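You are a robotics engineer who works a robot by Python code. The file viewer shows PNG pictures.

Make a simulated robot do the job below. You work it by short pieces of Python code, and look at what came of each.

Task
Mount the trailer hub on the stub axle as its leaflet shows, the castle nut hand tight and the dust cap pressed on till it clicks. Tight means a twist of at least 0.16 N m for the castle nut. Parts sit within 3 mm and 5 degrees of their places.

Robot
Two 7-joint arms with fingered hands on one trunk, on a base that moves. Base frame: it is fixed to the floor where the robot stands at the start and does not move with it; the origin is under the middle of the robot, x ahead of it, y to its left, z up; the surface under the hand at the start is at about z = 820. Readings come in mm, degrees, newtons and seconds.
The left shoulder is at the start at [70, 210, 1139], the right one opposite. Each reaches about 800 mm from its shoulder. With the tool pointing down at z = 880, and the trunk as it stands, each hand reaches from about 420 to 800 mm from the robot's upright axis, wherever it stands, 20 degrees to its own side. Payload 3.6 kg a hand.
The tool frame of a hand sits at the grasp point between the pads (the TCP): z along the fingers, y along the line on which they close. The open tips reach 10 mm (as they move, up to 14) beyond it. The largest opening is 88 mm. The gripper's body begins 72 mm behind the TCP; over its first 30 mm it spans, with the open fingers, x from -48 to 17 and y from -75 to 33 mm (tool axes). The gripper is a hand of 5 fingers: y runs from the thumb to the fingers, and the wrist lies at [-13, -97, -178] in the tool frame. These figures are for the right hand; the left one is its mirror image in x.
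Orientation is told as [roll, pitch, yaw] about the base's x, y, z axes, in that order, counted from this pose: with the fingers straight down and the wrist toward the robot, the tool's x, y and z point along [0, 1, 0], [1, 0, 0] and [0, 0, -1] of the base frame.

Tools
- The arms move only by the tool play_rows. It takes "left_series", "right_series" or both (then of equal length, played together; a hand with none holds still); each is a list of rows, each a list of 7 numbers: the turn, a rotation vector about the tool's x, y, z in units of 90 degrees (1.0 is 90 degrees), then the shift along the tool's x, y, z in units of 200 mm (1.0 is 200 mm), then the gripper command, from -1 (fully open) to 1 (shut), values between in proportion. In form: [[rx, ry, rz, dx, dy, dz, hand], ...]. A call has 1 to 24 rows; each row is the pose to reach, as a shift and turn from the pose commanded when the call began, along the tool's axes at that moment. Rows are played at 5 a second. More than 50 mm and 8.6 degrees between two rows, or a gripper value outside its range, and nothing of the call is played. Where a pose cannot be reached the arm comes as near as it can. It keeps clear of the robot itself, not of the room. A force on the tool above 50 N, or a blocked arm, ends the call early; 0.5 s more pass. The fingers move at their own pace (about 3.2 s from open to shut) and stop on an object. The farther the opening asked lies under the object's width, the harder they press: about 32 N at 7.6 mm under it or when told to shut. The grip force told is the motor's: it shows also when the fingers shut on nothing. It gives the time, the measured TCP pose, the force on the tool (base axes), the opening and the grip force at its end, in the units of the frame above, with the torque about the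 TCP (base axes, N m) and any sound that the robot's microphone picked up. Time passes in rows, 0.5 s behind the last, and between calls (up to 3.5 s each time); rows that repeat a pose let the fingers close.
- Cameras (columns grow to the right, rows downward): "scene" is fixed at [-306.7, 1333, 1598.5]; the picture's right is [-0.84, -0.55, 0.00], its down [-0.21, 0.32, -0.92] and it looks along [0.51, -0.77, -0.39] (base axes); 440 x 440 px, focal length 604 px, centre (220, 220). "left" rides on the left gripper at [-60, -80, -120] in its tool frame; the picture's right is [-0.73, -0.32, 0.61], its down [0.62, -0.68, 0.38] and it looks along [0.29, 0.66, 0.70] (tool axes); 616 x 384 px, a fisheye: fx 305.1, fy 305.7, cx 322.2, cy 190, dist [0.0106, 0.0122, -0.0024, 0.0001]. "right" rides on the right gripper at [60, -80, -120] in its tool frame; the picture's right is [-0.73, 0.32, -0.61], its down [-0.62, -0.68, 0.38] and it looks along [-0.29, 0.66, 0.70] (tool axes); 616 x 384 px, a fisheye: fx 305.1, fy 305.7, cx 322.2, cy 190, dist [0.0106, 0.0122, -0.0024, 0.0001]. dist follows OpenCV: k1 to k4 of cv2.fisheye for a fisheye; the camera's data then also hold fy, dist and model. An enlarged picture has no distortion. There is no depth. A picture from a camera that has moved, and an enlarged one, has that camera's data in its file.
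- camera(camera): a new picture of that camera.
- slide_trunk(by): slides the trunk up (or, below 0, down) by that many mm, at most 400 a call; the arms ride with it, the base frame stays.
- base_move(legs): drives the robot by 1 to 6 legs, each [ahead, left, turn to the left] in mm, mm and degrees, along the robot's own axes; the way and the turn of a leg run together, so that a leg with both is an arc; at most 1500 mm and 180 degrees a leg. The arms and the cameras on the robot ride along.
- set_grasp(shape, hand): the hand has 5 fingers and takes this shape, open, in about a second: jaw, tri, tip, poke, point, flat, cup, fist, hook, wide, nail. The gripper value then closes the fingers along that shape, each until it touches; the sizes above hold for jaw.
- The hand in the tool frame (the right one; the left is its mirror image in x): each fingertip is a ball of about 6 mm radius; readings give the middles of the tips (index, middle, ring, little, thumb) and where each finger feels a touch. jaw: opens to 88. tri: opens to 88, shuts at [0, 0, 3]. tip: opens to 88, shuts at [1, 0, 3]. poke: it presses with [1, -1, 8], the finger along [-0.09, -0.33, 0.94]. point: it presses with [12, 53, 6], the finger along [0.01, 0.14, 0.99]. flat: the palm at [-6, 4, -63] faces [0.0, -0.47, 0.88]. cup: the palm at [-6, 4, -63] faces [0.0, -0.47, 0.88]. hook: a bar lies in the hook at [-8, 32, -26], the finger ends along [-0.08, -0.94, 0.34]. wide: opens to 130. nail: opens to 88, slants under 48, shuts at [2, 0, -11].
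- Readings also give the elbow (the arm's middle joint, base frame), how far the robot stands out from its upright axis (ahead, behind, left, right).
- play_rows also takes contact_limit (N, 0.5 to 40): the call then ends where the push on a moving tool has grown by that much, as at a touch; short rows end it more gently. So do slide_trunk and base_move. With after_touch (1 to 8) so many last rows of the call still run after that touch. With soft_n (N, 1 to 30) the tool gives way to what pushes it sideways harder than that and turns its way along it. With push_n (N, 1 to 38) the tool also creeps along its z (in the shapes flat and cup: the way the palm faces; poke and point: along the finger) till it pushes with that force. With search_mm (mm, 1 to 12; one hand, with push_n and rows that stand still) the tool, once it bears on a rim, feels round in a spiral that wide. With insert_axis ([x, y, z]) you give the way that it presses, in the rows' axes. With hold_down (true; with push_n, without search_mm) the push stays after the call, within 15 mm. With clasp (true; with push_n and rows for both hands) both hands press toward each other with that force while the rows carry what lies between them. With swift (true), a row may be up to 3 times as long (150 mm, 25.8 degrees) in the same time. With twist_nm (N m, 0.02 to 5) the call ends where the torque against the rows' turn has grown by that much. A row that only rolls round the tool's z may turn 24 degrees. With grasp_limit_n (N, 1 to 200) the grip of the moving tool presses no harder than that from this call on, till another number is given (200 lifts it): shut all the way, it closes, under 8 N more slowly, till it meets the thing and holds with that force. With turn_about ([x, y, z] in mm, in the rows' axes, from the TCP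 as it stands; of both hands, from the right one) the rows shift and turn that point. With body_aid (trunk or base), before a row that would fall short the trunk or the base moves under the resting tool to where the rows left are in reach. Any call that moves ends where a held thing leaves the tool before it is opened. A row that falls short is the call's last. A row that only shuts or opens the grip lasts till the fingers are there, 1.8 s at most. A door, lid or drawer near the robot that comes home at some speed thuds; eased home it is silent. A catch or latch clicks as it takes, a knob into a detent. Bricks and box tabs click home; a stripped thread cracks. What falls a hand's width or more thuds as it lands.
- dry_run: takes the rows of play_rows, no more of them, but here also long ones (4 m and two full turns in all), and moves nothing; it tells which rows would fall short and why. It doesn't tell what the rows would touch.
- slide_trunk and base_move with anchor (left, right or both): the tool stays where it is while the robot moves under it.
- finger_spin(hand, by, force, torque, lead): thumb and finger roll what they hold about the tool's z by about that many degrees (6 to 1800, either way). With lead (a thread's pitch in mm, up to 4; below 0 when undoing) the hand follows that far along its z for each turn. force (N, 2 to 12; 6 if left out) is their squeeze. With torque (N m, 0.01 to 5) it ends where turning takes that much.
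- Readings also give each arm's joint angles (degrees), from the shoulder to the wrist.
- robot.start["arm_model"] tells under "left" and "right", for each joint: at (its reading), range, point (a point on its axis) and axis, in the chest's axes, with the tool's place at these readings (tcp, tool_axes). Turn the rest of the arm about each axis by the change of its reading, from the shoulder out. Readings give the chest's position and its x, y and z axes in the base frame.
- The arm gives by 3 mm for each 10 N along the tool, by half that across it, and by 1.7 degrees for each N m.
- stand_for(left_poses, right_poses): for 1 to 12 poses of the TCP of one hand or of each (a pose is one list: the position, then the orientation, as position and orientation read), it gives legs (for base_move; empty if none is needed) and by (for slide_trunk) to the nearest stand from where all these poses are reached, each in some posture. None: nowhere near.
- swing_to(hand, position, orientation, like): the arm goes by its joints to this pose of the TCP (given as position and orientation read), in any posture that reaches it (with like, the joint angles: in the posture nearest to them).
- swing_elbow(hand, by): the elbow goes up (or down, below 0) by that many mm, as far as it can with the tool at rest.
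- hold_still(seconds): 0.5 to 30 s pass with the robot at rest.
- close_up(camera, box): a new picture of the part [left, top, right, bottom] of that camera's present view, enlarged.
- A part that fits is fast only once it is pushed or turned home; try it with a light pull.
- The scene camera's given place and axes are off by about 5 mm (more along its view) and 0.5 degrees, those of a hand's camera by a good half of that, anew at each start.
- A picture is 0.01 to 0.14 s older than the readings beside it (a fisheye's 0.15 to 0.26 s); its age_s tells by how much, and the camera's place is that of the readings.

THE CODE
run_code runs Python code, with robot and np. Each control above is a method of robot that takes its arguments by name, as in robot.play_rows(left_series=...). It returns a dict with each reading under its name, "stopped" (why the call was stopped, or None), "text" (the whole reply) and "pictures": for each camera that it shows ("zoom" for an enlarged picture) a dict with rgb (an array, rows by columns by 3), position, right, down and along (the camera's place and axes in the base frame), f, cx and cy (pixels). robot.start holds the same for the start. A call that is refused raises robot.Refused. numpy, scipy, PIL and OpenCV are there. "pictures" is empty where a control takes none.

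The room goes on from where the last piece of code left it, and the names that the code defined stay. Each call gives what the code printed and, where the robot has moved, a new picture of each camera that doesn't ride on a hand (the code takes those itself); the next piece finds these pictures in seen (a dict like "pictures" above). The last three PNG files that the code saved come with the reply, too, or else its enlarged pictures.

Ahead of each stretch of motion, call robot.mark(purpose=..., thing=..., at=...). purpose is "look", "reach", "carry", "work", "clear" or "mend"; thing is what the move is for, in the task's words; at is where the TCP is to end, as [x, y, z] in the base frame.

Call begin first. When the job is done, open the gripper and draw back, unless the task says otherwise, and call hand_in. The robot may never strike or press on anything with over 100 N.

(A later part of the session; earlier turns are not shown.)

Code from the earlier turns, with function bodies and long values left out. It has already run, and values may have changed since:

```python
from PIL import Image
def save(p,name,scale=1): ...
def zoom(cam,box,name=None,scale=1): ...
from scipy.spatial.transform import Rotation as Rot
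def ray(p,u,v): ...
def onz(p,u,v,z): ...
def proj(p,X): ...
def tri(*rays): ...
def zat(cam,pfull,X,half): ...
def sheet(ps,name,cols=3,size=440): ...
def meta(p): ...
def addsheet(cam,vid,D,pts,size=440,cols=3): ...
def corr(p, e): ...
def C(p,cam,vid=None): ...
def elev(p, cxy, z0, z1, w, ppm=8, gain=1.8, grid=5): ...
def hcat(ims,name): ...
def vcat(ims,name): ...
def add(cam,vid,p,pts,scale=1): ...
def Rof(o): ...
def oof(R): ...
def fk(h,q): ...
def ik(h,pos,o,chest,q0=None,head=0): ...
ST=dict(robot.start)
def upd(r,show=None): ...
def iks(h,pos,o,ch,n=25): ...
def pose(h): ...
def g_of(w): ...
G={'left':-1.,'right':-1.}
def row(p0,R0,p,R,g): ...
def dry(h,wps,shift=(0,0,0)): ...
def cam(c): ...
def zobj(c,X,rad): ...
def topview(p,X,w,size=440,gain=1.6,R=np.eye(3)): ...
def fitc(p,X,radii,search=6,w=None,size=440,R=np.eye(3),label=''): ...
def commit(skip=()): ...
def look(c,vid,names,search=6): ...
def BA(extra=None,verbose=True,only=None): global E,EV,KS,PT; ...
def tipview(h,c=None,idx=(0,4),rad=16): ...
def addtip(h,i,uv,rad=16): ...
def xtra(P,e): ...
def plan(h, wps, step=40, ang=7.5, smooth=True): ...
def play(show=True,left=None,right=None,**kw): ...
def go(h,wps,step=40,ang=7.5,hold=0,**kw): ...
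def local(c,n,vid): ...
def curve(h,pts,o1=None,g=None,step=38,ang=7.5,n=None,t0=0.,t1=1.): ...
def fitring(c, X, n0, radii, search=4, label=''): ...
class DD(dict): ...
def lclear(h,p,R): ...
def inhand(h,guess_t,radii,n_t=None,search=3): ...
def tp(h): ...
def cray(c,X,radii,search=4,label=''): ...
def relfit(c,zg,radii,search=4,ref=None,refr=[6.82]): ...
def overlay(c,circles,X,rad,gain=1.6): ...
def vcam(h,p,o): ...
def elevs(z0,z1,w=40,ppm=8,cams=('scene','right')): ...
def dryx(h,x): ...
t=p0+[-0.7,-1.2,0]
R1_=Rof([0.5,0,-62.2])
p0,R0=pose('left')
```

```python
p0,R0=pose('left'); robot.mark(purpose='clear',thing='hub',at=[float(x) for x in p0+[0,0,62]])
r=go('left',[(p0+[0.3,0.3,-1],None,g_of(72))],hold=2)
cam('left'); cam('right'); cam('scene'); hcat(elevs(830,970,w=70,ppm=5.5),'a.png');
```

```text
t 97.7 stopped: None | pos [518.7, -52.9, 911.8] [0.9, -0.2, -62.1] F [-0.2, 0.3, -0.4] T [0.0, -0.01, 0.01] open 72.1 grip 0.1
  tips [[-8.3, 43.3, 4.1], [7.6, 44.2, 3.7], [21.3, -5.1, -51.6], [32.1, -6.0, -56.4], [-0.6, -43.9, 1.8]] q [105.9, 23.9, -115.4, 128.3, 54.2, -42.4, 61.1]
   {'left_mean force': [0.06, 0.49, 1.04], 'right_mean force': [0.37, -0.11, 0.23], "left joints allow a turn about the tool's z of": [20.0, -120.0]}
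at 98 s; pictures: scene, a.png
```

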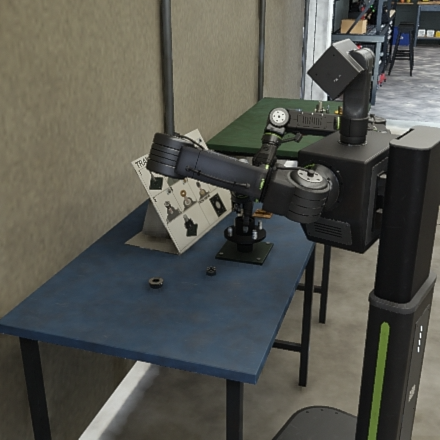

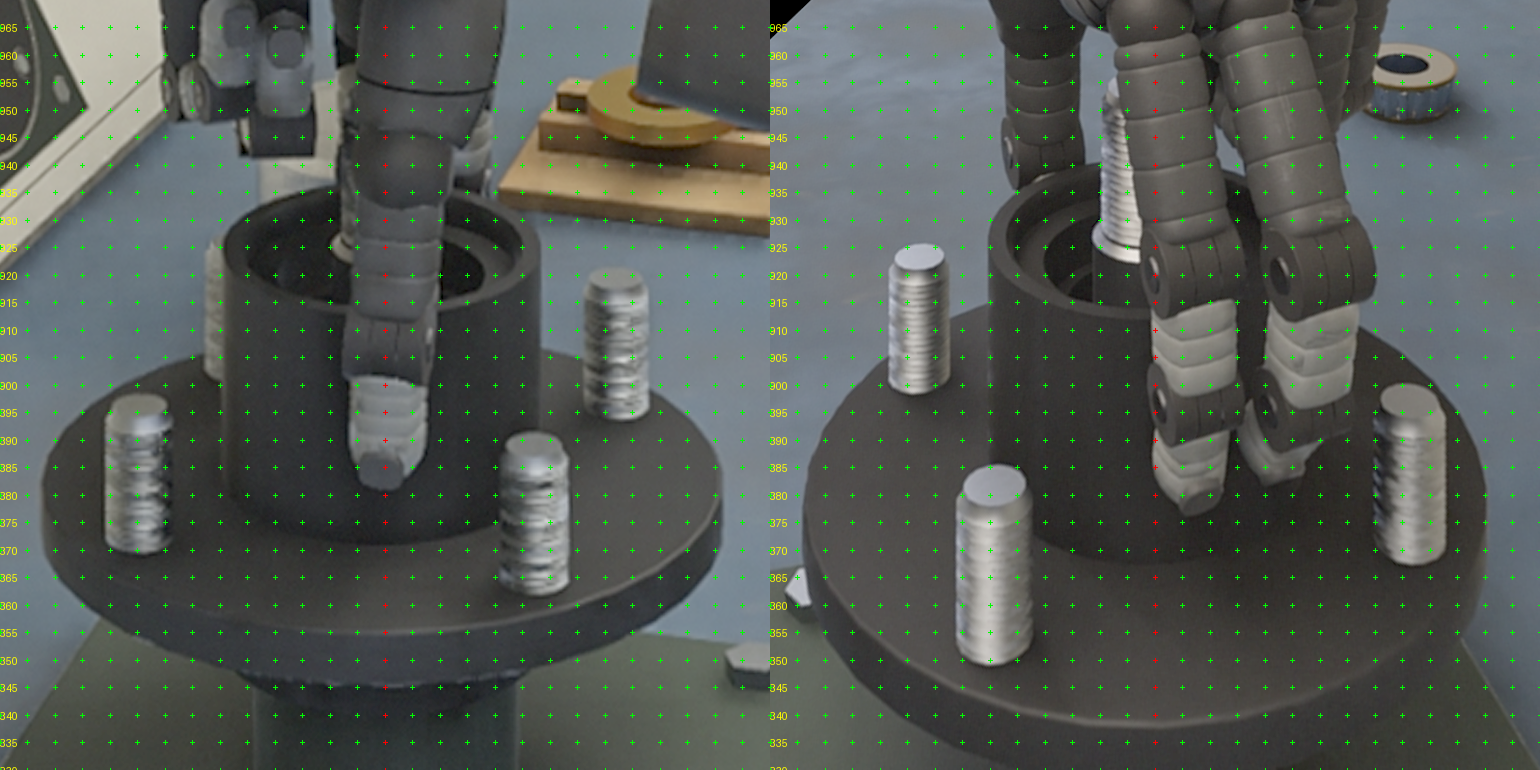

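```python
p0,R0=pose('left'); Rb=Rof([0,0,-42])
robot.mark(purpose='reach',thing='outer bearing',at=[612,252,833])
x=curve('left',[p0+[0,0,35],p0+[0,0,68],[570,100,960],[612,251,868]],Rb,n=16,t0=.2)
x=[(p,R,G['left'] if i<5 else g_of(55)) for i,(p,R,g) in enumerate(x)]
print([p.round(0).tolist() for p,_,_ in x])
if dryx('left',x):
    r=play(left=x+[x[-1]]*3)
    cam('left'); cam('scene'); cam('right')
    sheet(look('left','l6',['b2'],7)+[zobj('scene',PT['b2']+[0,0,25],60)],'a.png',cols=2,size=500); commit()
    X=local('left','b2','l6'); pc,Rc=tp('left'); print(X,Rc.T@(X-pc))
    hcat(elevs(870,970,w=45,ppm=8),'b.png');
```

```text
[[519.0, -53.0, 922.0], [519.0, -53.0, 941.0], [519.0, -53.0, 975.0], [520.0, -48.0, 979.0], [527.0, -28.0, 977.0], [538.0, 3.0, 974.0], [550.0, 40.0, 970.0], [562.0, 75.0, 965.0], [571.0, 104.0, 959.0], [579.0, 130.0, 951.0], [586.0, 155.0, 939.0], [593.0, 180.0, 924.0], [600.0, 204.0, 907.0], [606.0, 228.0, 888.0], [610.0, 243.0, 875.0], [612.0, 251.0, 868.0]]
every row is in reach
t 102.3 stopped: None | pos [615.4, 251.7, 865.7] [-0.2, -0.1, -41.7] F [0.3, 0.8, 0.8] T [0.03, -0.01, 0.01] open 55.7 grip 0.1
  tips [[-7.1, 33.3, 3.1], [7.1, 34.1, 3.1], [21.4, -6.1, -45.8], [30.0, -7.4, -52.1], [-0.4, -33.6, 1.8]] q [102.8, 73.9, -122.9, 117.5, 80.9, -33.0, 4.2]
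   {'left_mean force': [0.12, -0.07, 0.05], 'right_mean force': [0.07, 0.08, -0.09], "left joints allow a turn about the tool's z of": [110.0, -150.0]}
l6 b2 [615.03 251.18 833.34] d [ 2.62 -2.27] scale 1.014
[614.26062016 251.28500642 834.52666346] [-1.92218688 -0.66218426 30.66011718]
at 102 s; pictures: scene, a.png, b.png
```

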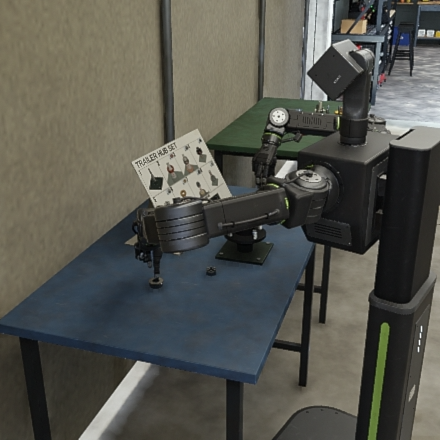

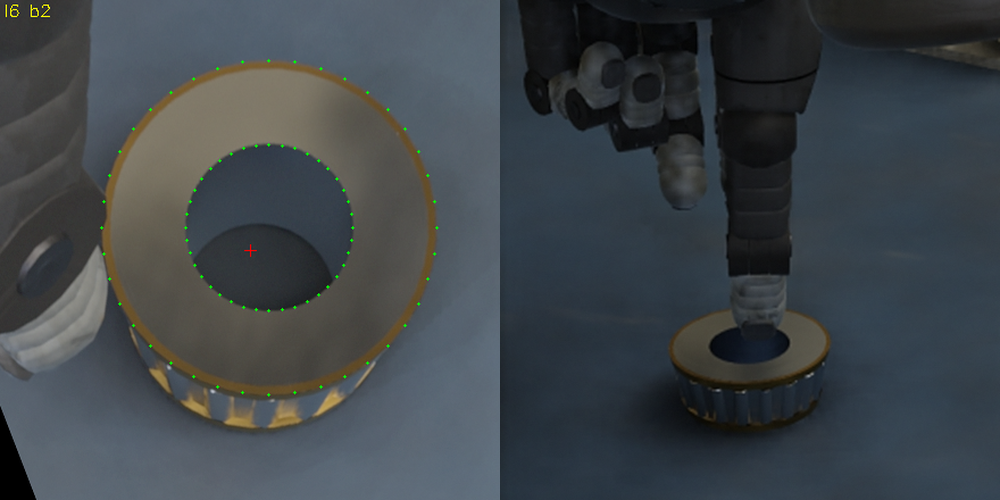

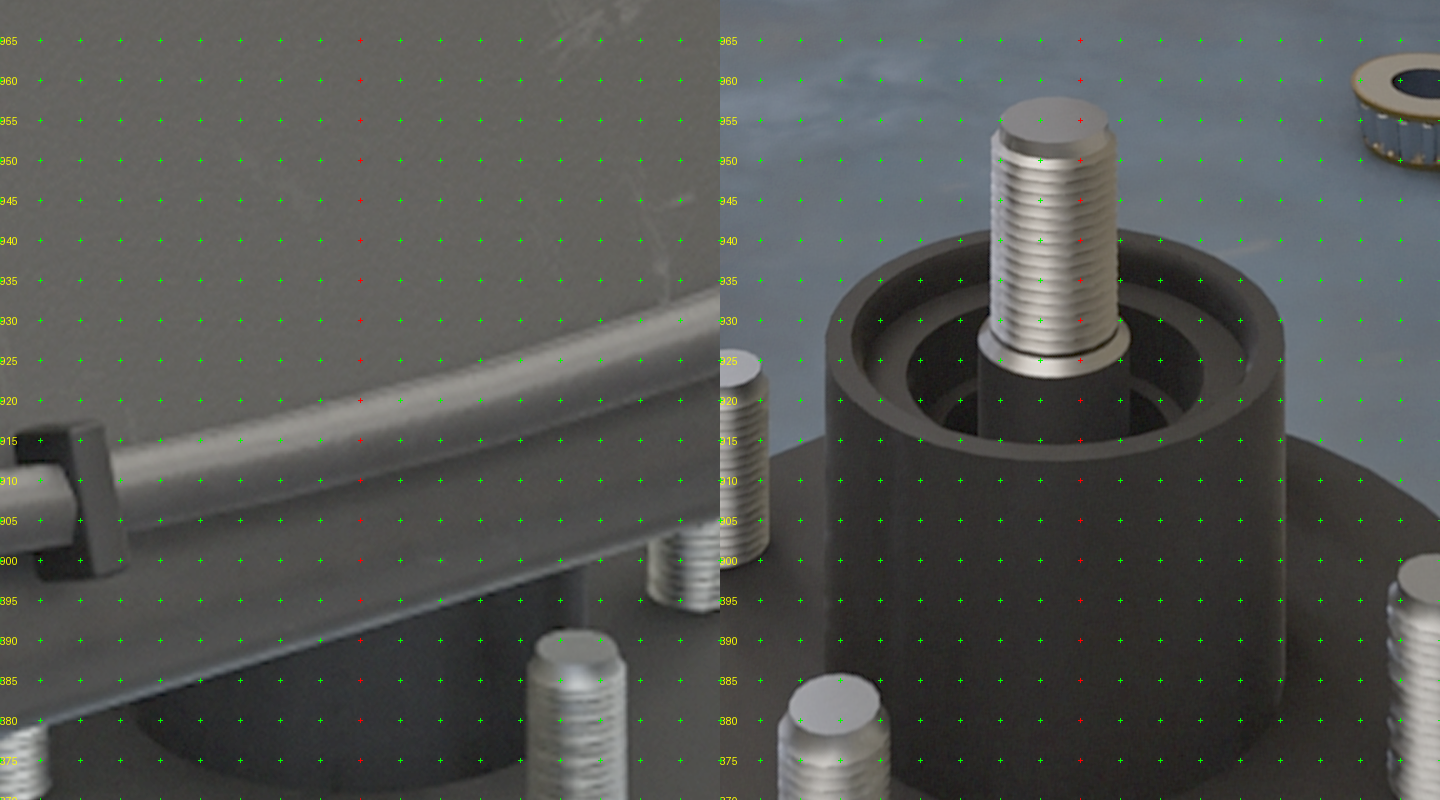

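```python
p0,R0=pose('left'); t=p0+R0@[-1.9,-0.7,32.4]
r=go('left',[(t+[0,0,14],None,None,6),(t,None,None,4)],contact_limit=3,hold=1)
def intool(h,gt,radii,search=4):
    cam(h); pc,Rc=tp(h); X,n,im=fitring(h,pc+Rc@gt,[0,0,1],radii,search); t=Rc.T@(X-pc); print('   in tool',t.round(2)); return t,n,im
f=intool('left',np.array([0,0,-1.5]),[9.7,19.5]); cam('scene'); sheet([f[2],zobj('scene',PT['b2']+[0,0,10],45)],'a.png',cols=2,size=600)
```

```text
t 104.3 stopped: None | pos [612.2, 250.6, 836.6] [-0.2, -0.1, -41.7] F [0.0, 0.2, 0.6] T [-0.01, 0.03, -0.02] open 55.7 grip 0.0
  tips [[-7.1, 33.3, 3.1], [7.1, 34.1, 3.1], [21.4, -6.1, -45.8], [30.0, -7.4, -52.1], [-0.4, -33.6, 1.8]] q [98.2, 72.1, -123.7, 116.0, 75.6, -28.6, 7.5]
   {"left joints allow a turn about the tool's z of": [0.0, 0.0]}
 left centre [612.63 251.44 833.9 ] tilt x,y deg [ 0.1 -0.4]
   in tool [ 1.2  -1.77  1.86]
at 104 s; pictures: scene, a.png
```

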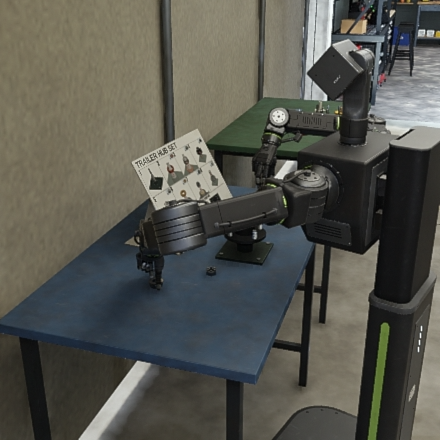

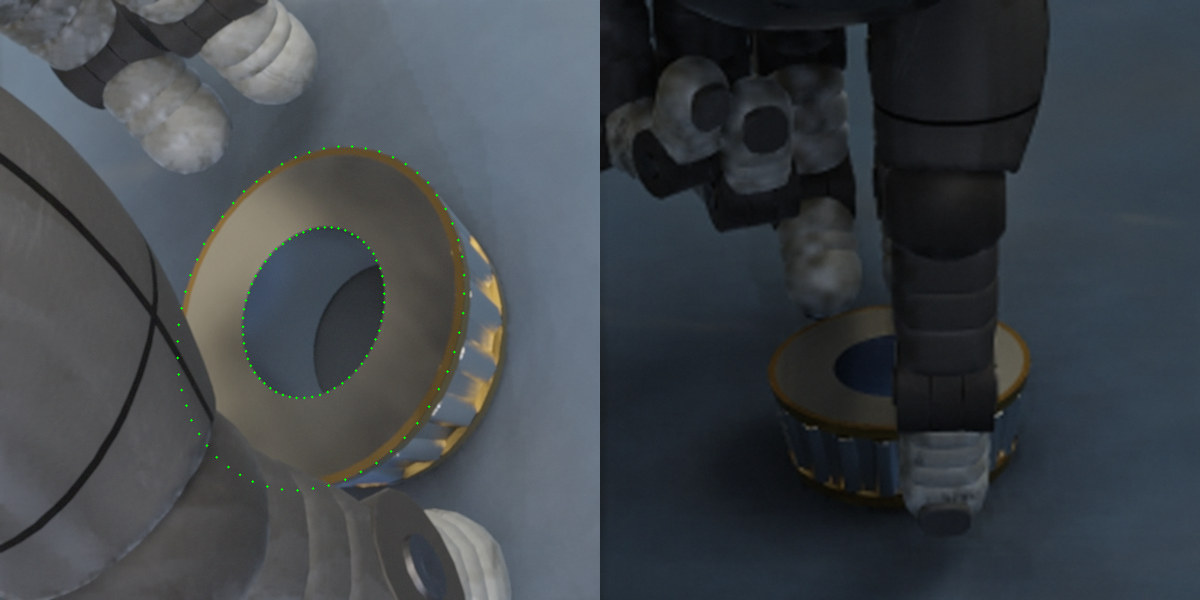

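```python
p0,R0=pose('left'); t=p0+R0@[1.0,-1.5,4.0]
r=play(left=[(t,R0,G['left'])]*2+[(t,R0,1.)]*3,grasp_limit_n=7)
f=intool('left',np.array([0,0,-1.5]),[9.7,19.5])
robot.mark(purpose='carry',thing='outer bearing',at=[520,-51,935])
p0,R0=pose('left'); r=go('left',[(p0+[0,0,16],None,None,8)],hold=1)
f2=intool('left',f[0],[9.7,19.5]); cam('scene'); sheet([f[2],f2[2],zobj('scene',PT['b2']+[0,0,20],45)],'a.png',cols=3,size=500)
```

```text
t 107.2 stopped: None | pos [610.5, 250.7, 831.6] [-0.2, -0.1, -41.7] F [0.6, -0.3, -0.2] T [0.0, 0.0, -0.02] open 29.7 grip 6.1
  tips [[-6.5, 20.5, 3.5], [6.7, 21.2, 3.5], [22.1, -5.9, -51.5], [30.1, -6.2, -56.8], [0.3, -23.1, 2.8]] q [97.6, 72.2, -123.9, 115.8, 75.2, -28.0, 7.4]
   {'left_mean force': [0.15, -0.03, 0.06], 'left_touch': [[-5.6, 16.4, 3.6], [5.8, 17.2, 1.6], None, None, [-1.3, -18.5, 2.0]], 'right_mean force': [0.16, -0.14, 0.01], "left joints allow a turn about the tool's z of": [0.0, 0.0]}
 left centre [611.62 252.09 834.8 ] tilt x,y deg [0.2 0.1]
   in tool [ 1.26 -1.39 -4.67]
t 108.1 stopped: None | pos [609.8, 252.8, 848.1] [-0.2, -0.1, -41.7] F [0.8, 0.9, -1.7] T [0.0, 0.0, -0.02] open 30.3 grip 7.4
  tips [[-6.5, 20.5, 3.5], [6.1, 19.6, 2.7], [21.6, -4.8, -54.7], [31.1, -3.4, -59.1], [0.2, -23.5, 2.5]] q [99.6, 73.8, -122.7, 117.1, 77.8, -30.8, 5.5]
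   {'left_touch': [[-4.7, 15.8, 2.9], [5.2, 17.0, 2.0], None, None, [-0.6, -17.9, 1.0]], "left joints allow a turn about the tool's z of": [0.0, 0.0]}
 left centre [611.46 255.26 852.78] tilt x,y deg [2.1 1.1]
   in tool [ 1.82 -1.05 -4.76]
at 108 s; pictures: scene, a.png
```

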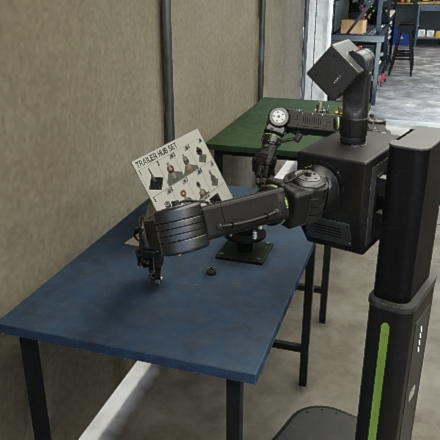

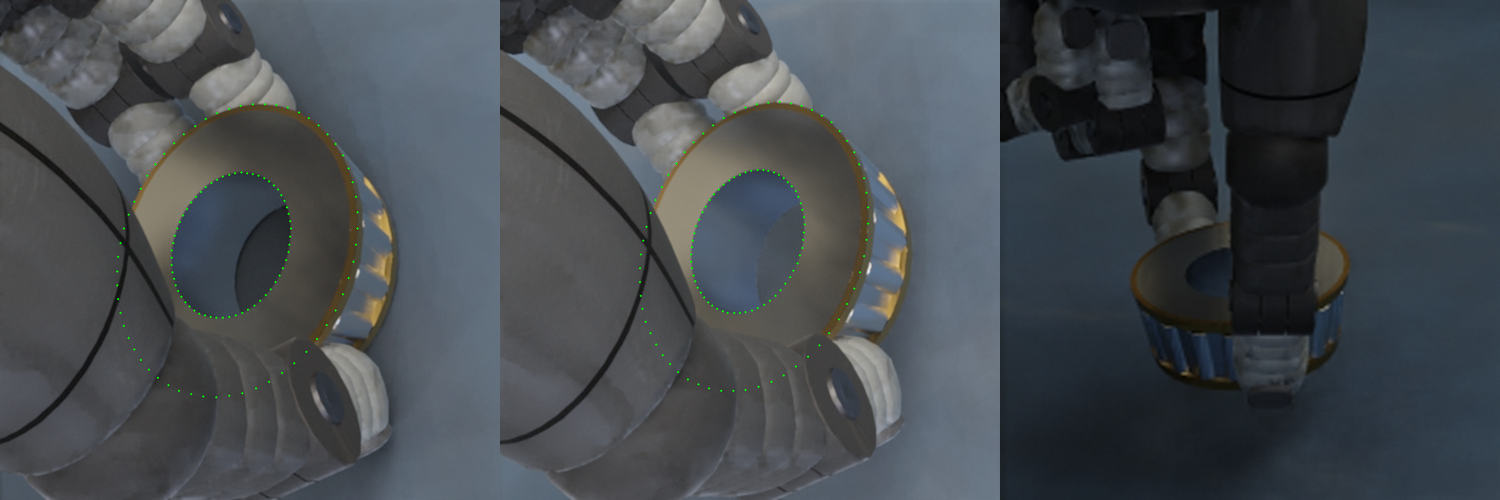

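```python
p0,R0=pose('left'); Ra=Rot.align_vectors([[0,0,1]],[f2[1]])[0].as_matrix()@R0
x=curve('left',[[595,190,915],[560,60,972],[519,-51,974]],Ra,step=26)
if dryx('left',x):
    r=play(left=x+[x[-1]]*5)
    f3=intool('left',f2[0],[9.7,19.5]); cam('scene'); cam('right'); hcat(elevs(915,1000),'a.png'); Image.fromarray(f3[2]).save('b.png')
```

```text
every row is in reach
t 113.2 stopped: None | pos [517.6, -50.4, 971.8] [2.0, -0.8, -41.8] F [0.0, -0.6, -1.6] T [0.05, 0.01, -0.01] open 30.5 grip 6.9
  tips [[-8.4, 20.2, 3.4], [6.1, 19.6, 2.7], [22.0, -3.1, -55.2], [31.1, -3.4, -59.1], [0.2, -23.5, 2.5]] q [106.5, 22.9, -102.2, 132.9, 58.5, -65.7, 78.9]
   {'left_mean force': [-0.17, -0.05, -0.91], 'left_touch': [[-6.0, 15.7, 2.9], [6.6, 16.1, 2.0], None, None, [-1.1, -18.0, 0.9]], 'right_mean force': [0.03, 0.23, -0.01], "left joints allow a turn about the tool's z of": [140.0, -90.0]}
 left centre [517.95 -49.56 977.35] tilt x,y deg [-0.2 -0.1]
   in tool [ 1.45 -0.99 -4.72]
at 113 s; pictures: scene, a.png, b.png
```

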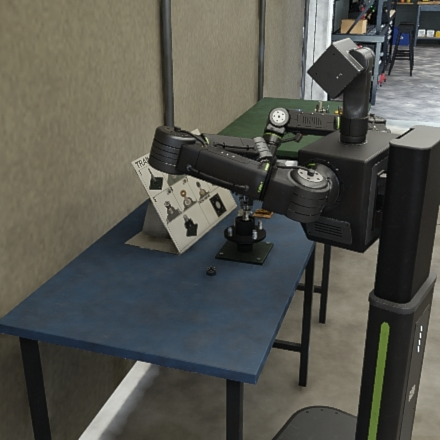

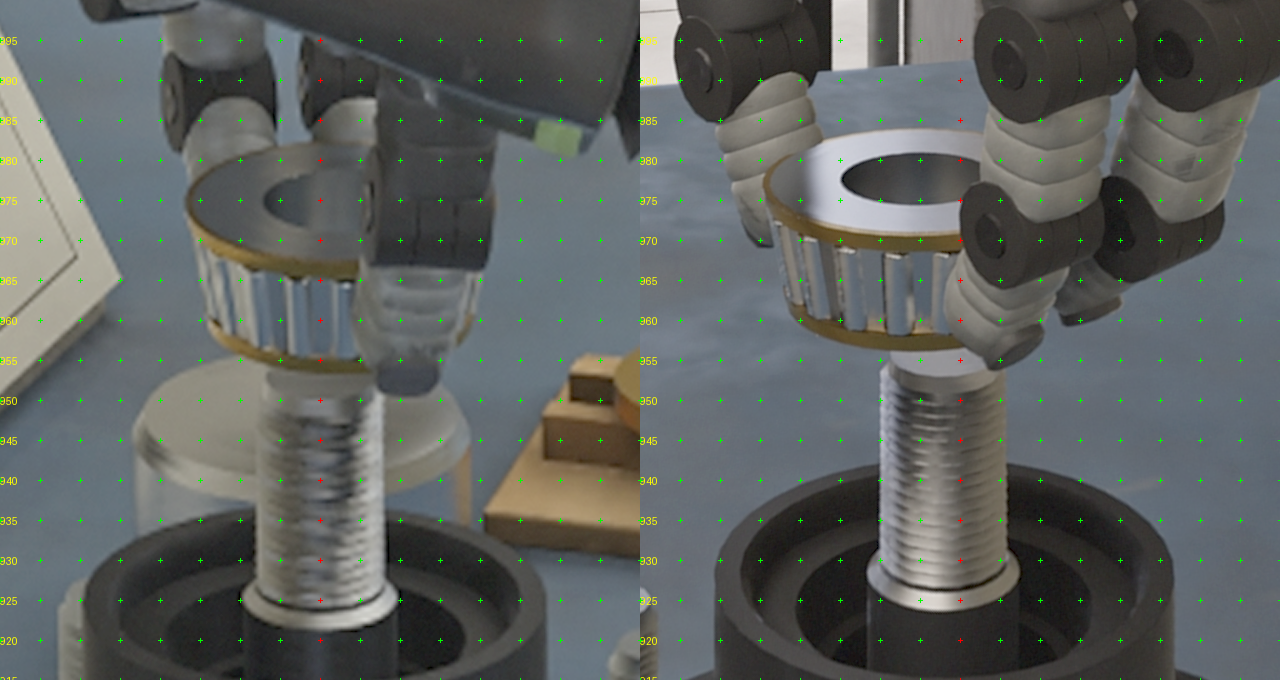

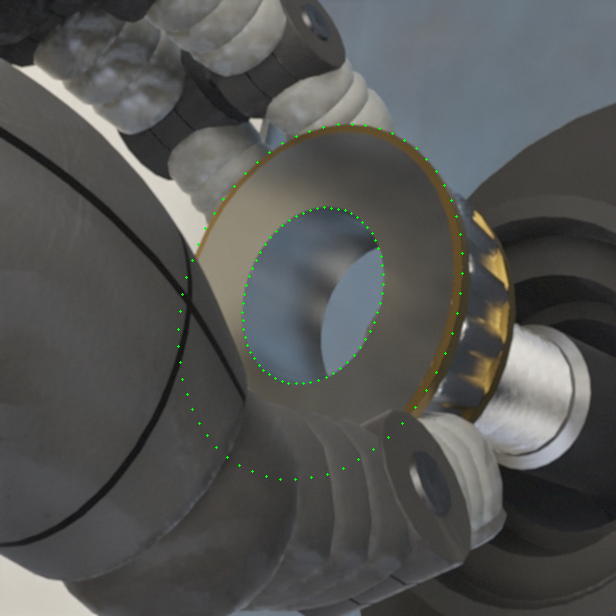

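```python
p0,R0=pose('left'); t=p0+[3.2,-0.5,0]
r=go('left',[(t+[0,0,-3],None,None,2),(t+[0,0,-27],None,None,3)],contact_limit=3,hold=2)
cam('left'); cam('scene'); cam('right'); hcat(elevs(905,975),'a.png'); zoom('left',[250,180,390,320],'b.png');
```

```text
t 116.0 stopped: None | pos [522.7, -51.4, 946.9] [2.0, -0.8, -41.8] F [-0.4, 0.6, -1.1] T [0.03, 0.0, 0.04] open 30.5 grip 7.2
  tips [[-8.4, 20.2, 3.4], [6.1, 19.6, 2.7], [22.0, -3.1, -55.2], [31.1, -3.4, -59.1], [0.2, -23.5, 2.5]] q [104.2, 22.1, -105.4, 131.8, 53.8, -64.4, 80.2]
   {'left_mean force': [-0.48, 0.29, -0.53], 'left_touch': [[-5.5, 16.0, 2.1], [5.9, 17.0, 2.2], None, None, [-1.2, -20.0, 0.8]], 'right_mean force': [-0.44, 0.04, -0.36], "left joints allow a turn about the tool's z of": [150.0, -100.0]}
at 116 s; pictures: scene, a.png, b.png
```

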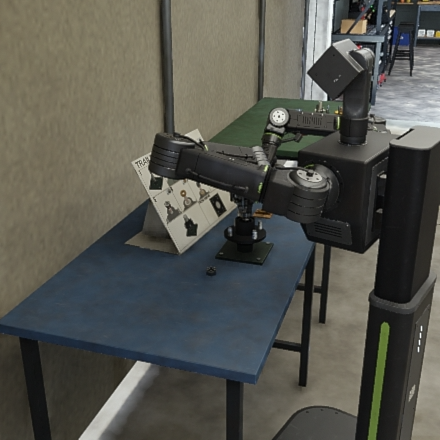

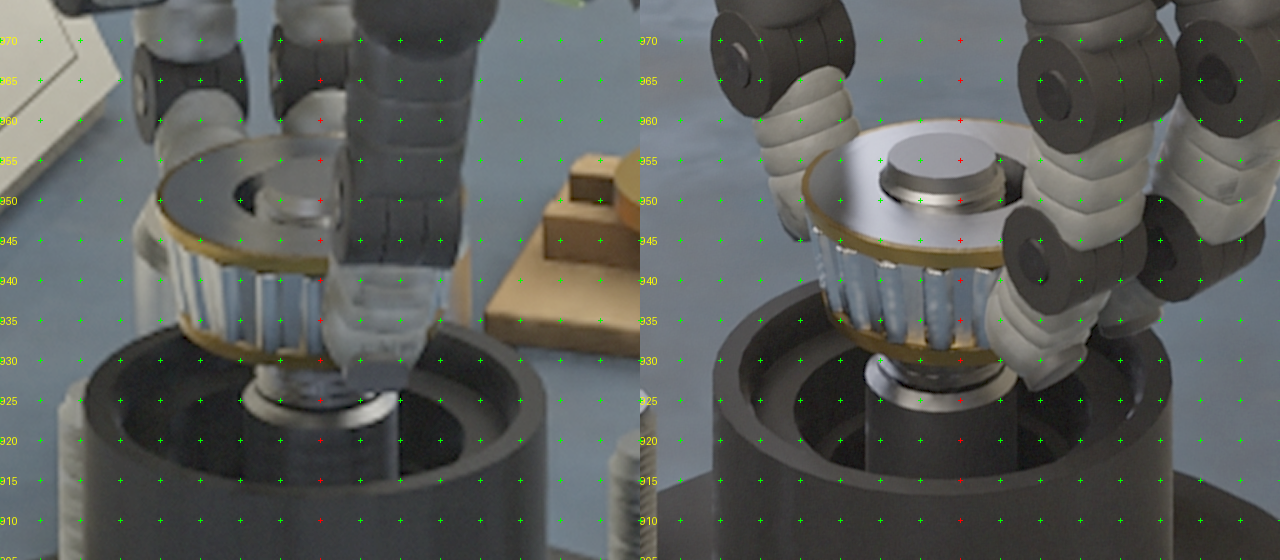

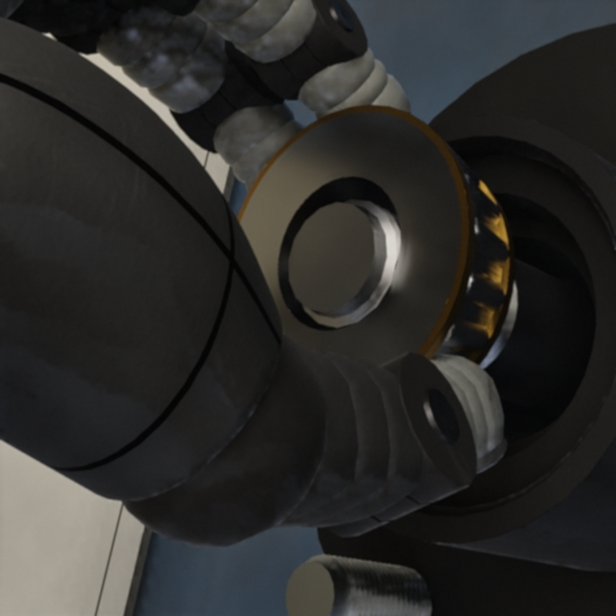

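```python
p0,R0=pose('left'); t=p0+[-1.9,0.9,0]
r=go('left',[(t+[0,0,-3],None,None,2),(t+[0,0,-15],None,None,1.3)],contact_limit=2.5,hold=1)
cam('left'); cam('scene'); cam('right'); hcat(elevs(905,975),'a.png'); zoom('left',[250,180,390,320],'b.png');
```

```text
t 118.7 stopped: stopped in row 11 (left hand): the force on the tool changed by as much as was asked; the commanded pose now lies on the row's line, as far along as the tool got | pos [521.4, -50.8, 935.9] [2.0, -0.8, -41.8] F [0.1, -0.7, -1.1] T [-0.04, -0.01, -0.01] open 30.9 grip 7.2
  tips [[-7.7, 19.4, 3.0], [7.2, 20.1, 2.5], [22.0, -3.1, -55.2], [31.1, -3.4, -59.1], [-1.2, -22.7, 1.7]] q [102.5, 22.0, -106.4, 132.1, 51.3, -64.7, 81.0]
   {'left_touch': [[-6.6, 16.5, 2.9], [6.3, 15.5, 2.4], None, None, [-0.3, -19.2, 2.0]], "left joints allow a turn about the tool's z of": [40.0, -100.0], 'stopped in row 11 (left hand)': "the force on the tool changed by as much as was asked; the commanded pose now lies on the row's line, as far along as the tool got"}
at 119 s; pictures: scene, a.png, b.png
```

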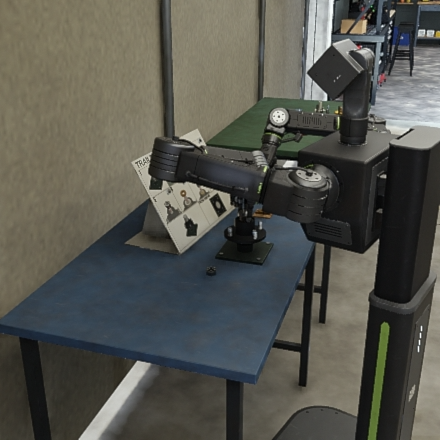

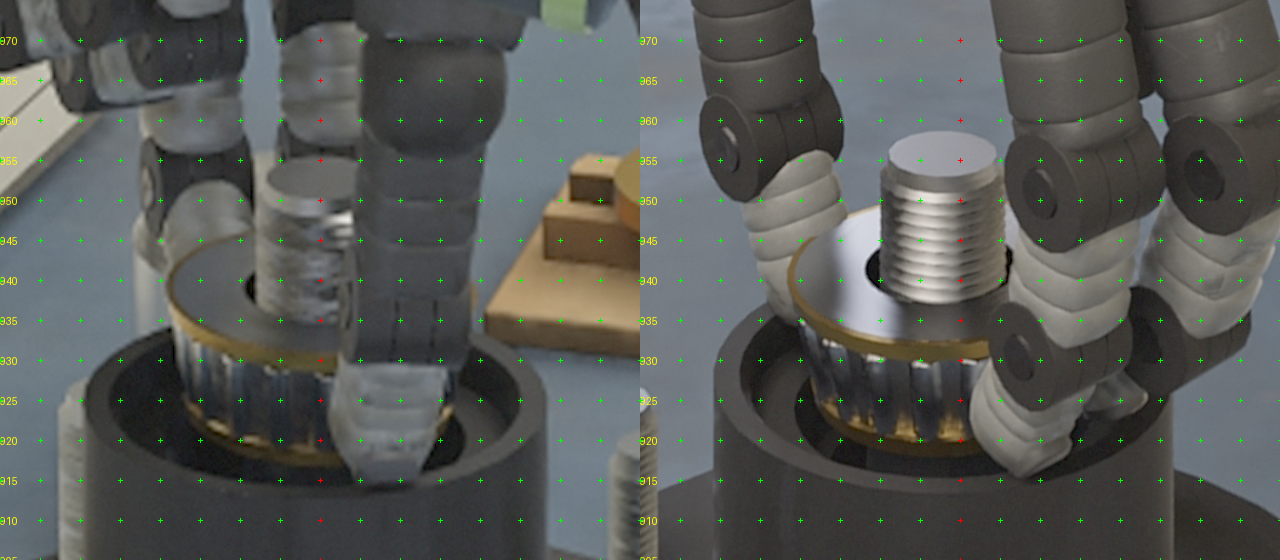

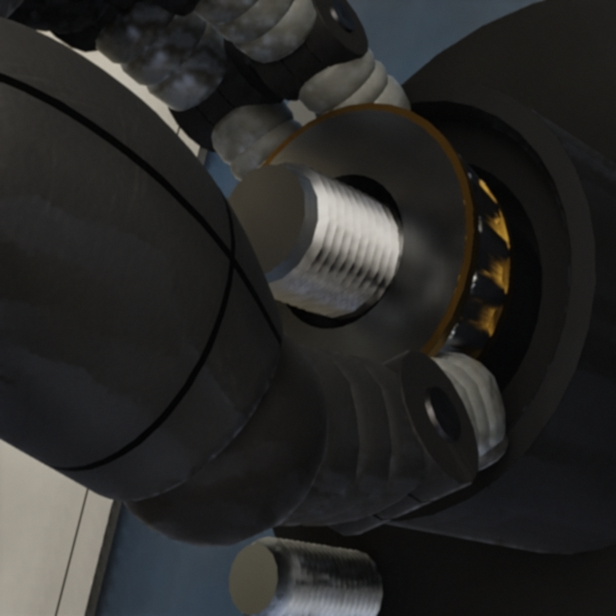

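```python
p0,R0=pose('left'); robot.mark(purpose='clear',thing='outer bearing',at=[float(x) for x in p0+[0,0,1]])
r=play(left=[(p0+[0,0,0.6],R0,g_of(52))]*3)
cam('left'); cam('scene'); cam('right'); hcat(elevs(905,975),'a.png'); zoom('left',[250,180,390,320],'b.png');
```

```text
t 120.8 stopped: None | pos [520.4, -49.8, 934.8] [2.0, -0.8, -41.8] F [0.4, -0.3, -1.3] T [0.0, 0.03, 0.02] open 51.7 grip 0.0
  tips [[-8.0, 31.8, 3.3], [7.3, 31.6, 3.5], [21.0, -5.8, -46.4], [30.3, -5.4, -52.9], [-0.1, -32.3, 2.2]] q [102.6, 22.1, -106.3, 132.2, 51.4, -64.7, 80.9]
   {'left_mean force': [0.09, 0.03, -0.01], 'right_mean force': [0.1, -0.13, 0.24], "left joints allow a turn about the tool's z of": [160.0, -100.0]}
at 121 s; pictures: scene, a.png, b.png
```

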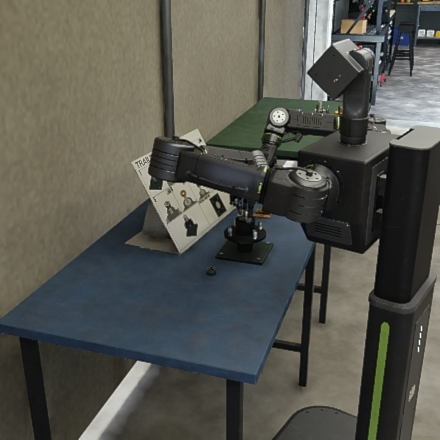

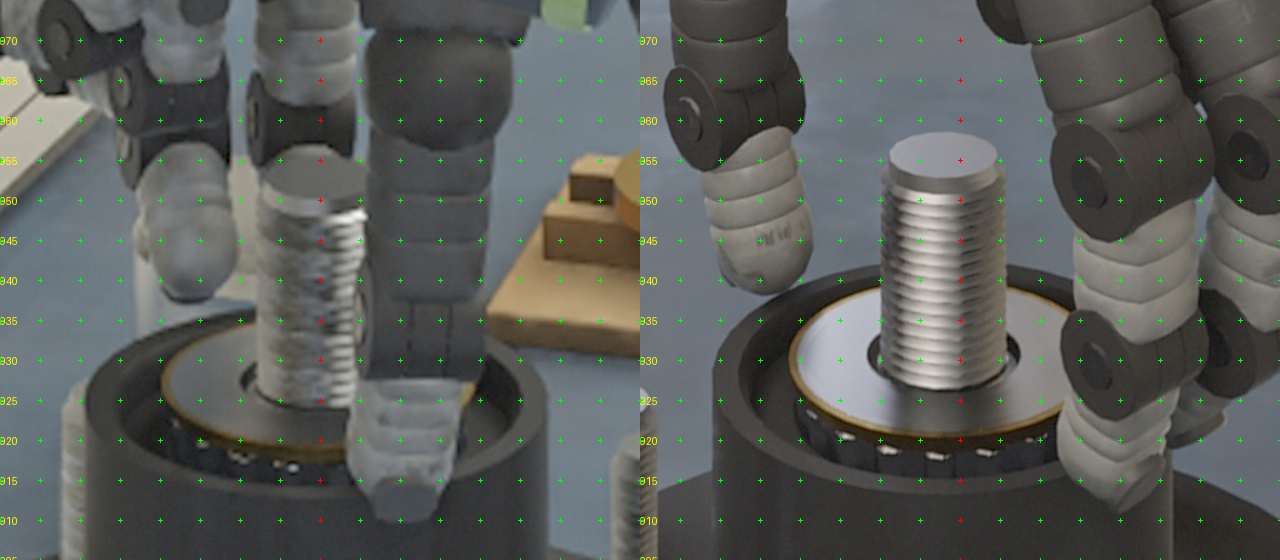

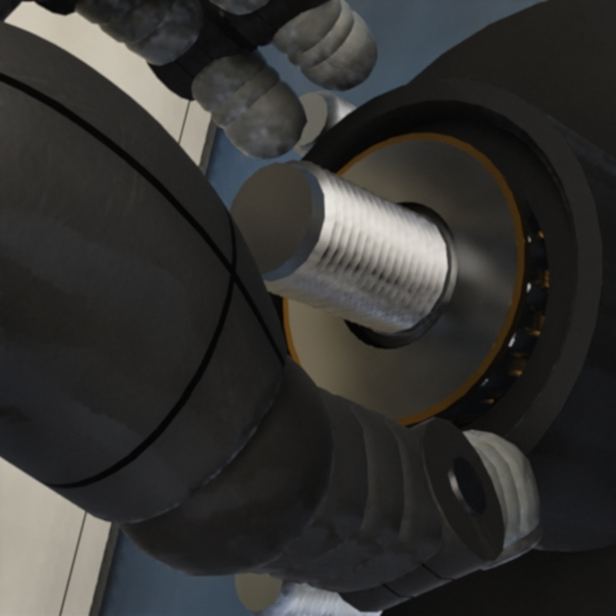

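```python
p0,R0=pose('left'); Rn=Rof([0,0,-26]); Rw=Rof([-1,-0.5,105.6])
robot.mark(purpose='reach',thing='washer',at=[622,-334,836])
xl=curve('left',[p0+[0,0,22],p0+[0,0,42],[535,40,975],[537,120,945]],Rn,n=13,t0=.2)
xr=curve('right',[[610,-318,915],[622,-334,864]],Rw,g=g_of(48),n=13)
if dryx('left',xl) and dryx('right',xr):
    r=play(left=xl+[xl[-1]]*5,right=xr+[xr[-1]]*5)
    cam('scene'); save(cam('left'),'b.png',2); cam('right'); pc,Rc=tp('right')
    f=intool('right',Rc.T@(PT['washer']-pc),[8.4,17],7); sheet([f[2],zobj('scene',PT['washer']+[0,0,15],55)],'a.png',cols=2,size=600)
```

```text
left hand would fall short: row 12, 13 (row 12: joint 4 at its end (1 is at the shoulder); short by 7.0 mm and 1.0 degrees; the last pose is in reach with the trunk moved by -50.0 mm; with body_aid the robot looks for a place from which the rows are in reach)
at 121 s; pictures: scene
```

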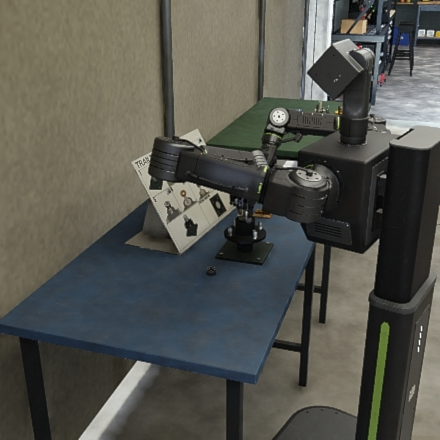

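```python
Rn=Rof([0,0,-86]); xl=curve('left',[p0+[0,0,22],p0+[0,0,42],[532,40,975],[531,120,945]],Rn,n=13,t0=.2)
dry('left',[list(p0+[0,0,42])+[0,0,-42],[531,120,945,0,0,-86],[530,117,830,0,0,-86],[530,100,970,0,0,-86],[521,-50,970,0,0,-60]])
if dryx('left',xl) and dryx('right',xr):
    r=play(left=xl+[xl[-1]]*5,right=xr+[xr[-1]]*5)
    cam('scene'); save(cam('left'),'b.png',2); cam('right'); pc,Rc=tp('right')
    f=intool('right',Rc.T@(PT['washer']-pc),[8.4,17],7); sheet([f[2],zobj('scene',PT['washer']+[0,0,15],55)],'a.png',cols=2,size=600)
```

```text
every row is in reach
left fingertips at the last pose, as now bent (base frame): [[530.0, -83.0, 968.0], [543.0, -74.0, 968.0], [536.0, -35.0, 1017.0], [544.0, -31.0, 1024.0], [505.0, -22.0, 969.0]]
every row is in reach
every row is in reach
t 124.5 stopped: None | pos [532.4, 119.5, 945.8] [0.1, 0.0, -85.9] F [1.1, 0.0, 0.2] T [0.0, -0.02, -0.02] open 51.7 grip 0.1
  tips [[-8.0, 31.8, 3.3], [7.3, 31.6, 3.5], [21.0, -5.8, -46.4], [29.9, -5.1, -52.1], [-0.1, -32.3, 2.2]] q [102.8, 62.4, -107.5, 127.9, 107.5, -47.7, -28.3]
   {'left_mean force': [0.04, 0.39, -0.15], 'right_mean force': [0.11, -0.15, 0.03], "left joints allow a turn about the tool's z of": [150.0, -50.0], "right joints allow a turn about the tool's z of": [200.0, -30.0]}
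t 124.5 stopped: None | pos [622.2, -334.5, 863.8] [-0.9, -0.4, 105.4] F [0.2, 0.9, 0.5] T [-0.01, 0.03, 0.0] open 47.6 grip 0.1
  tips [[7.5, 30.7, 3.0], [-6.9, 29.6, 3.3], [-21.1, -5.7, -46.0], [-30.8, -7.0, -51.6], [0.2, -30.2, 2.6]] q [81.3, 63.7, -95.0, 79.7, 126.6, -78.4, -98.5]
   {'left_mean force': [0.04, 0.39, -0.15], 'right_mean force': [0.11, -0.15, 0.03], "left joints allow a turn about the tool's z of": [150.0, -50.0], "right joints allow a turn about the tool's z of": [200.0, -30.0]}
 right centre [ 620.51 -330.46  837.82] tilt x,y deg [-0.   0.2]
   in tool [ 1.86  3.21 27.24]
at 125 s; pictures: scene, b.png, a.png
```

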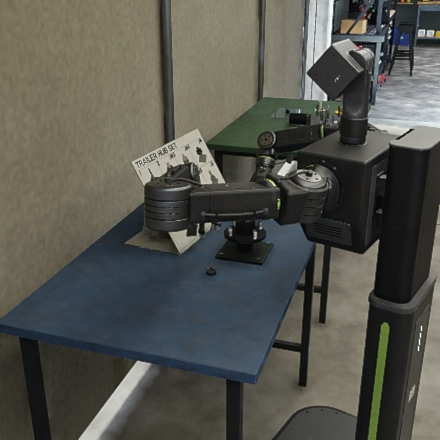

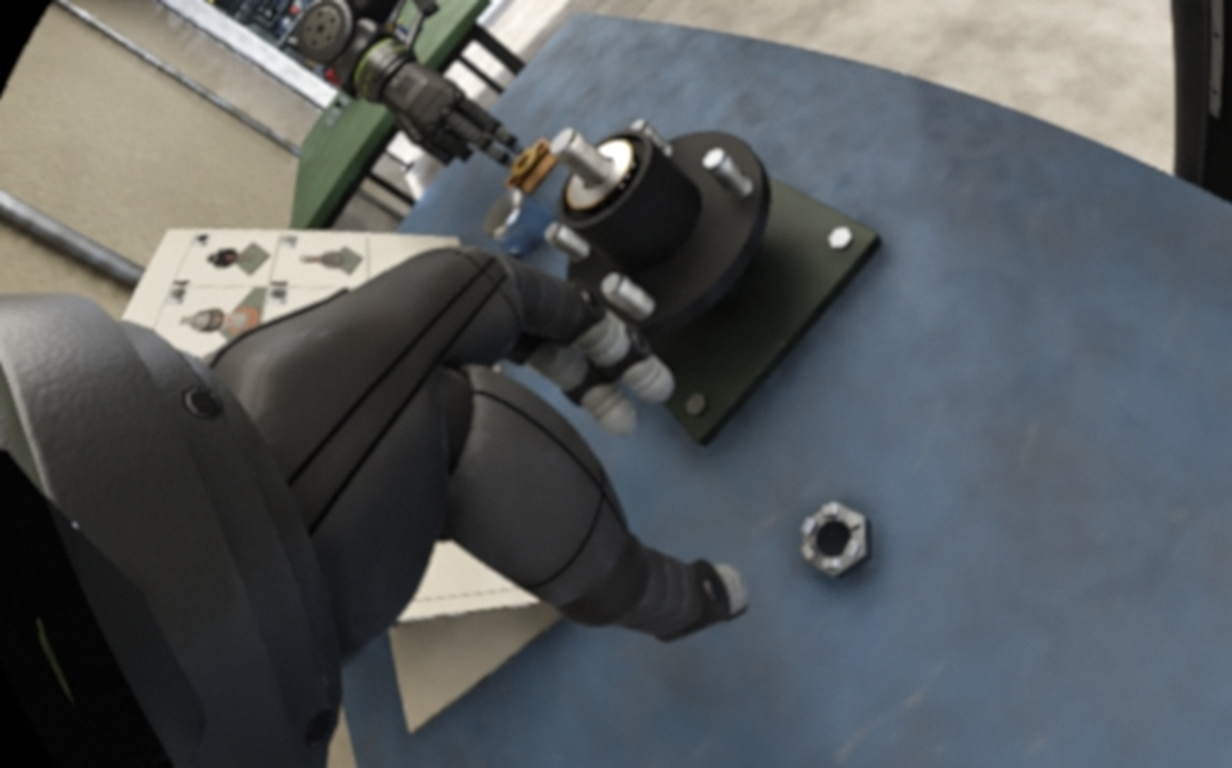

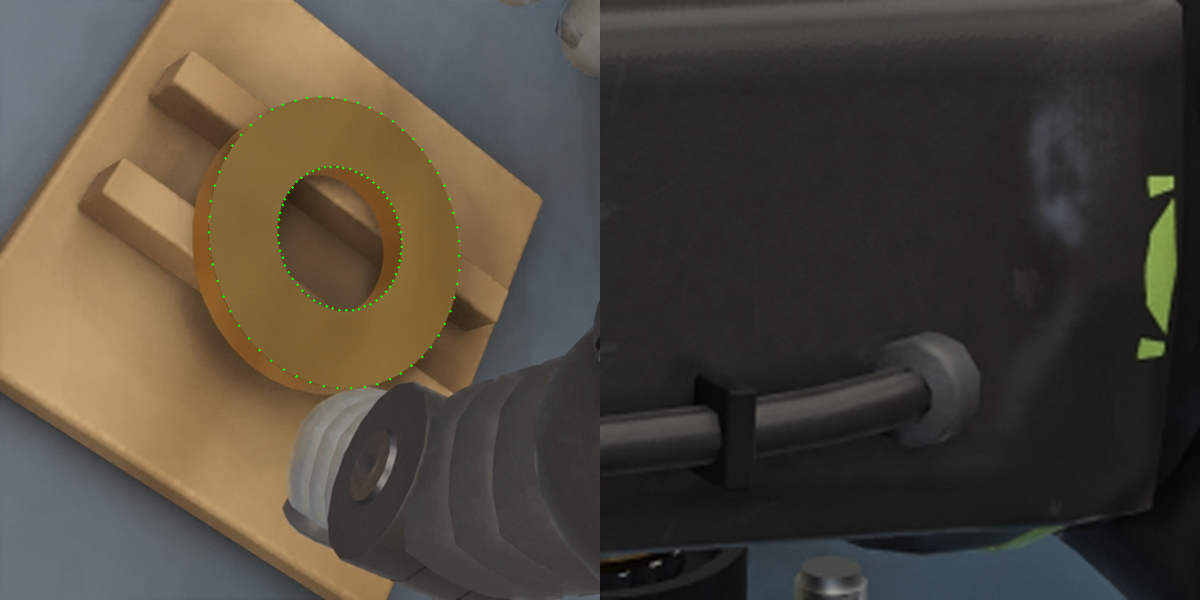

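```python
p0,R0=pose('right'); t=p0+R0@(f[0]-[0.3,-1,0.3])
r=go('right',[(t+[0,0,15],None,None,5),(t+[0,0,5],None,None,4),(t,None,None,1.5)],contact_limit=2.5,hold=3)
f=intool('right',np.array([0.3,-1,0.5]),[8.4,17],4); cam('left'); sheet([f[2],zobj('left',PT['washer']+[0,0,5],45)],'a.png',cols=2,size=616)
```

```text
t 127.3 stopped: None | pos [617.7, -330.6, 837.5] [-0.9, -0.4, 105.4] F [-1.1, 0.6, -0.2] T [0.02, 0.0, 0.04] open 47.6 grip 0.0
  tips [[7.5, 30.7, 3.0], [-6.9, 29.6, 3.3], [-21.1, -5.7, -46.0], [-30.8, -7.0, -51.6], [0.2, -30.2, 2.6]] q [77.8, 62.9, -95.0, 79.2, 126.1, -75.4, -100.2]
   {'left_mean force': [-0.01, -0.03, -0.23], 'right_mean force': [0.07, -0.44, -0.04], "right joints allow a turn about the tool's z of": [70.0, -40.0]}
 right centre [ 618.68 -330.93  836.72] tilt x,y deg [-0.3  0.2]
   in tool [-0.47 -1.21 -0.25]
at 127 s; pictures: scene, a.png
```

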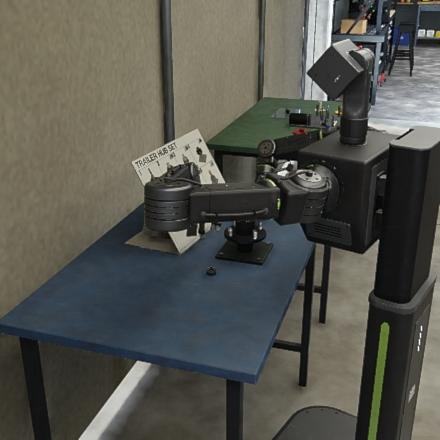

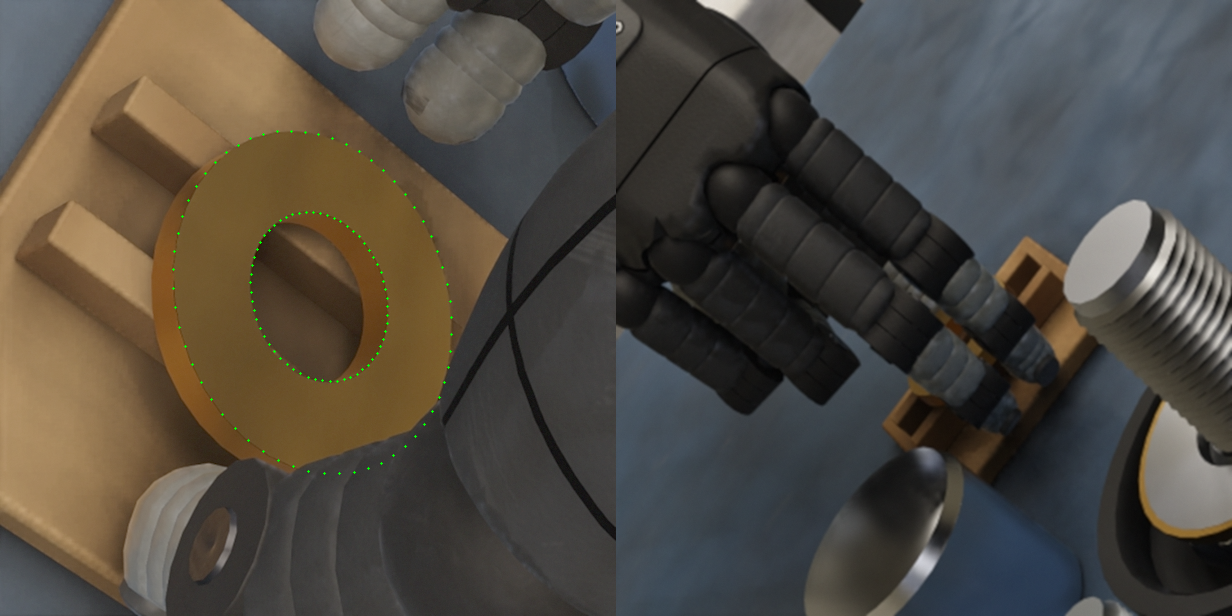

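```python
p0,R0=pose('right')
r=play(right=[(p0+[0,0,0.7],R0,1.)]*3,grasp_limit_n=5)
f=intool('right',np.array([0.3,-2,0.5]),[8.4,17],4)
sheet([f[2]],'a.png',cols=1,size=616)
if abs(f[1][2])>0.995 and 24<ST['right_opening']<36:
    robot.mark(purpose='carry',thing='washer',at=[522,-46,937])
    p0,R0=pose('right'); r=go('right',[(p0+[0,0,12],None,None,6)],hold=1)
    f2=intool('right',f[0],[8.4,17],4); sheet([f[2],f2[2]],'a.png',cols=2,size=616)
```

```text
t 129.2 stopped: None | pos [617.8, -330.4, 839.6] [-0.9, -0.4, 105.4] F [0.2, -1.0, -0.5] T [0.02, 0.0, -0.02] open 27.0 grip 5.3
  tips [[7.3, 17.8, 3.1], [-6.9, 18.7, 3.2], [-20.8, -5.7, -50.6], [-29.6, -7.0, -56.0], [-0.1, -21.7, 3.1]] q [77.9, 63.0, -95.0, 79.4, 126.1, -75.5, -100.1]
   {'left_mean force': [0.16, 0.0, 0.39], 'right_mean force': [-0.33, -0.03, 0.03], 'right_touch': [[6.3, 13.9, 2.9], [-5.8, 15.4, 3.6], None, None, [-0.8, -16.7, 2.6]], "right joints allow a turn about the tool's z of": [70.0, -40.0]}
 right centre [ 619.36 -328.12  836.63] tilt x,y deg [-0.7 -0.4]
   in tool [-1.88  1.67  0.61]
t 130.1 stopped: None | pos [618.1, -331.9, 849.5] [-1.0, -0.4, 105.4] F [-0.2, -0.9, 0.3] T [0.03, -0.04, 0.01] open 27.0 grip 5.2
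  tips [[7.3, 17.8, 3.1], [-8.5, 18.9, 3.7], [-21.2, -4.6, -54.3], [-30.4, -5.3, -57.6], [-0.6, -21.7, 2.1]] q [78.9, 63.6, -94.3, 80.2, 126.0, -76.7, -99.0]
   {'right_touch': [[6.5, 14.2, 3.1], [-6.4, 14.6, 3.4], None, None, [-0.8, -17.4, 2.2]], "right joints allow a turn about the tool's z of": [210.0, -30.0]}
 right centre [ 618.76 -328.47  848.94] tilt x,y deg [-0.6  0.9]
   in tool [-1.72  1.28  0.01]
at 130 s; pictures: scene, a.png
```

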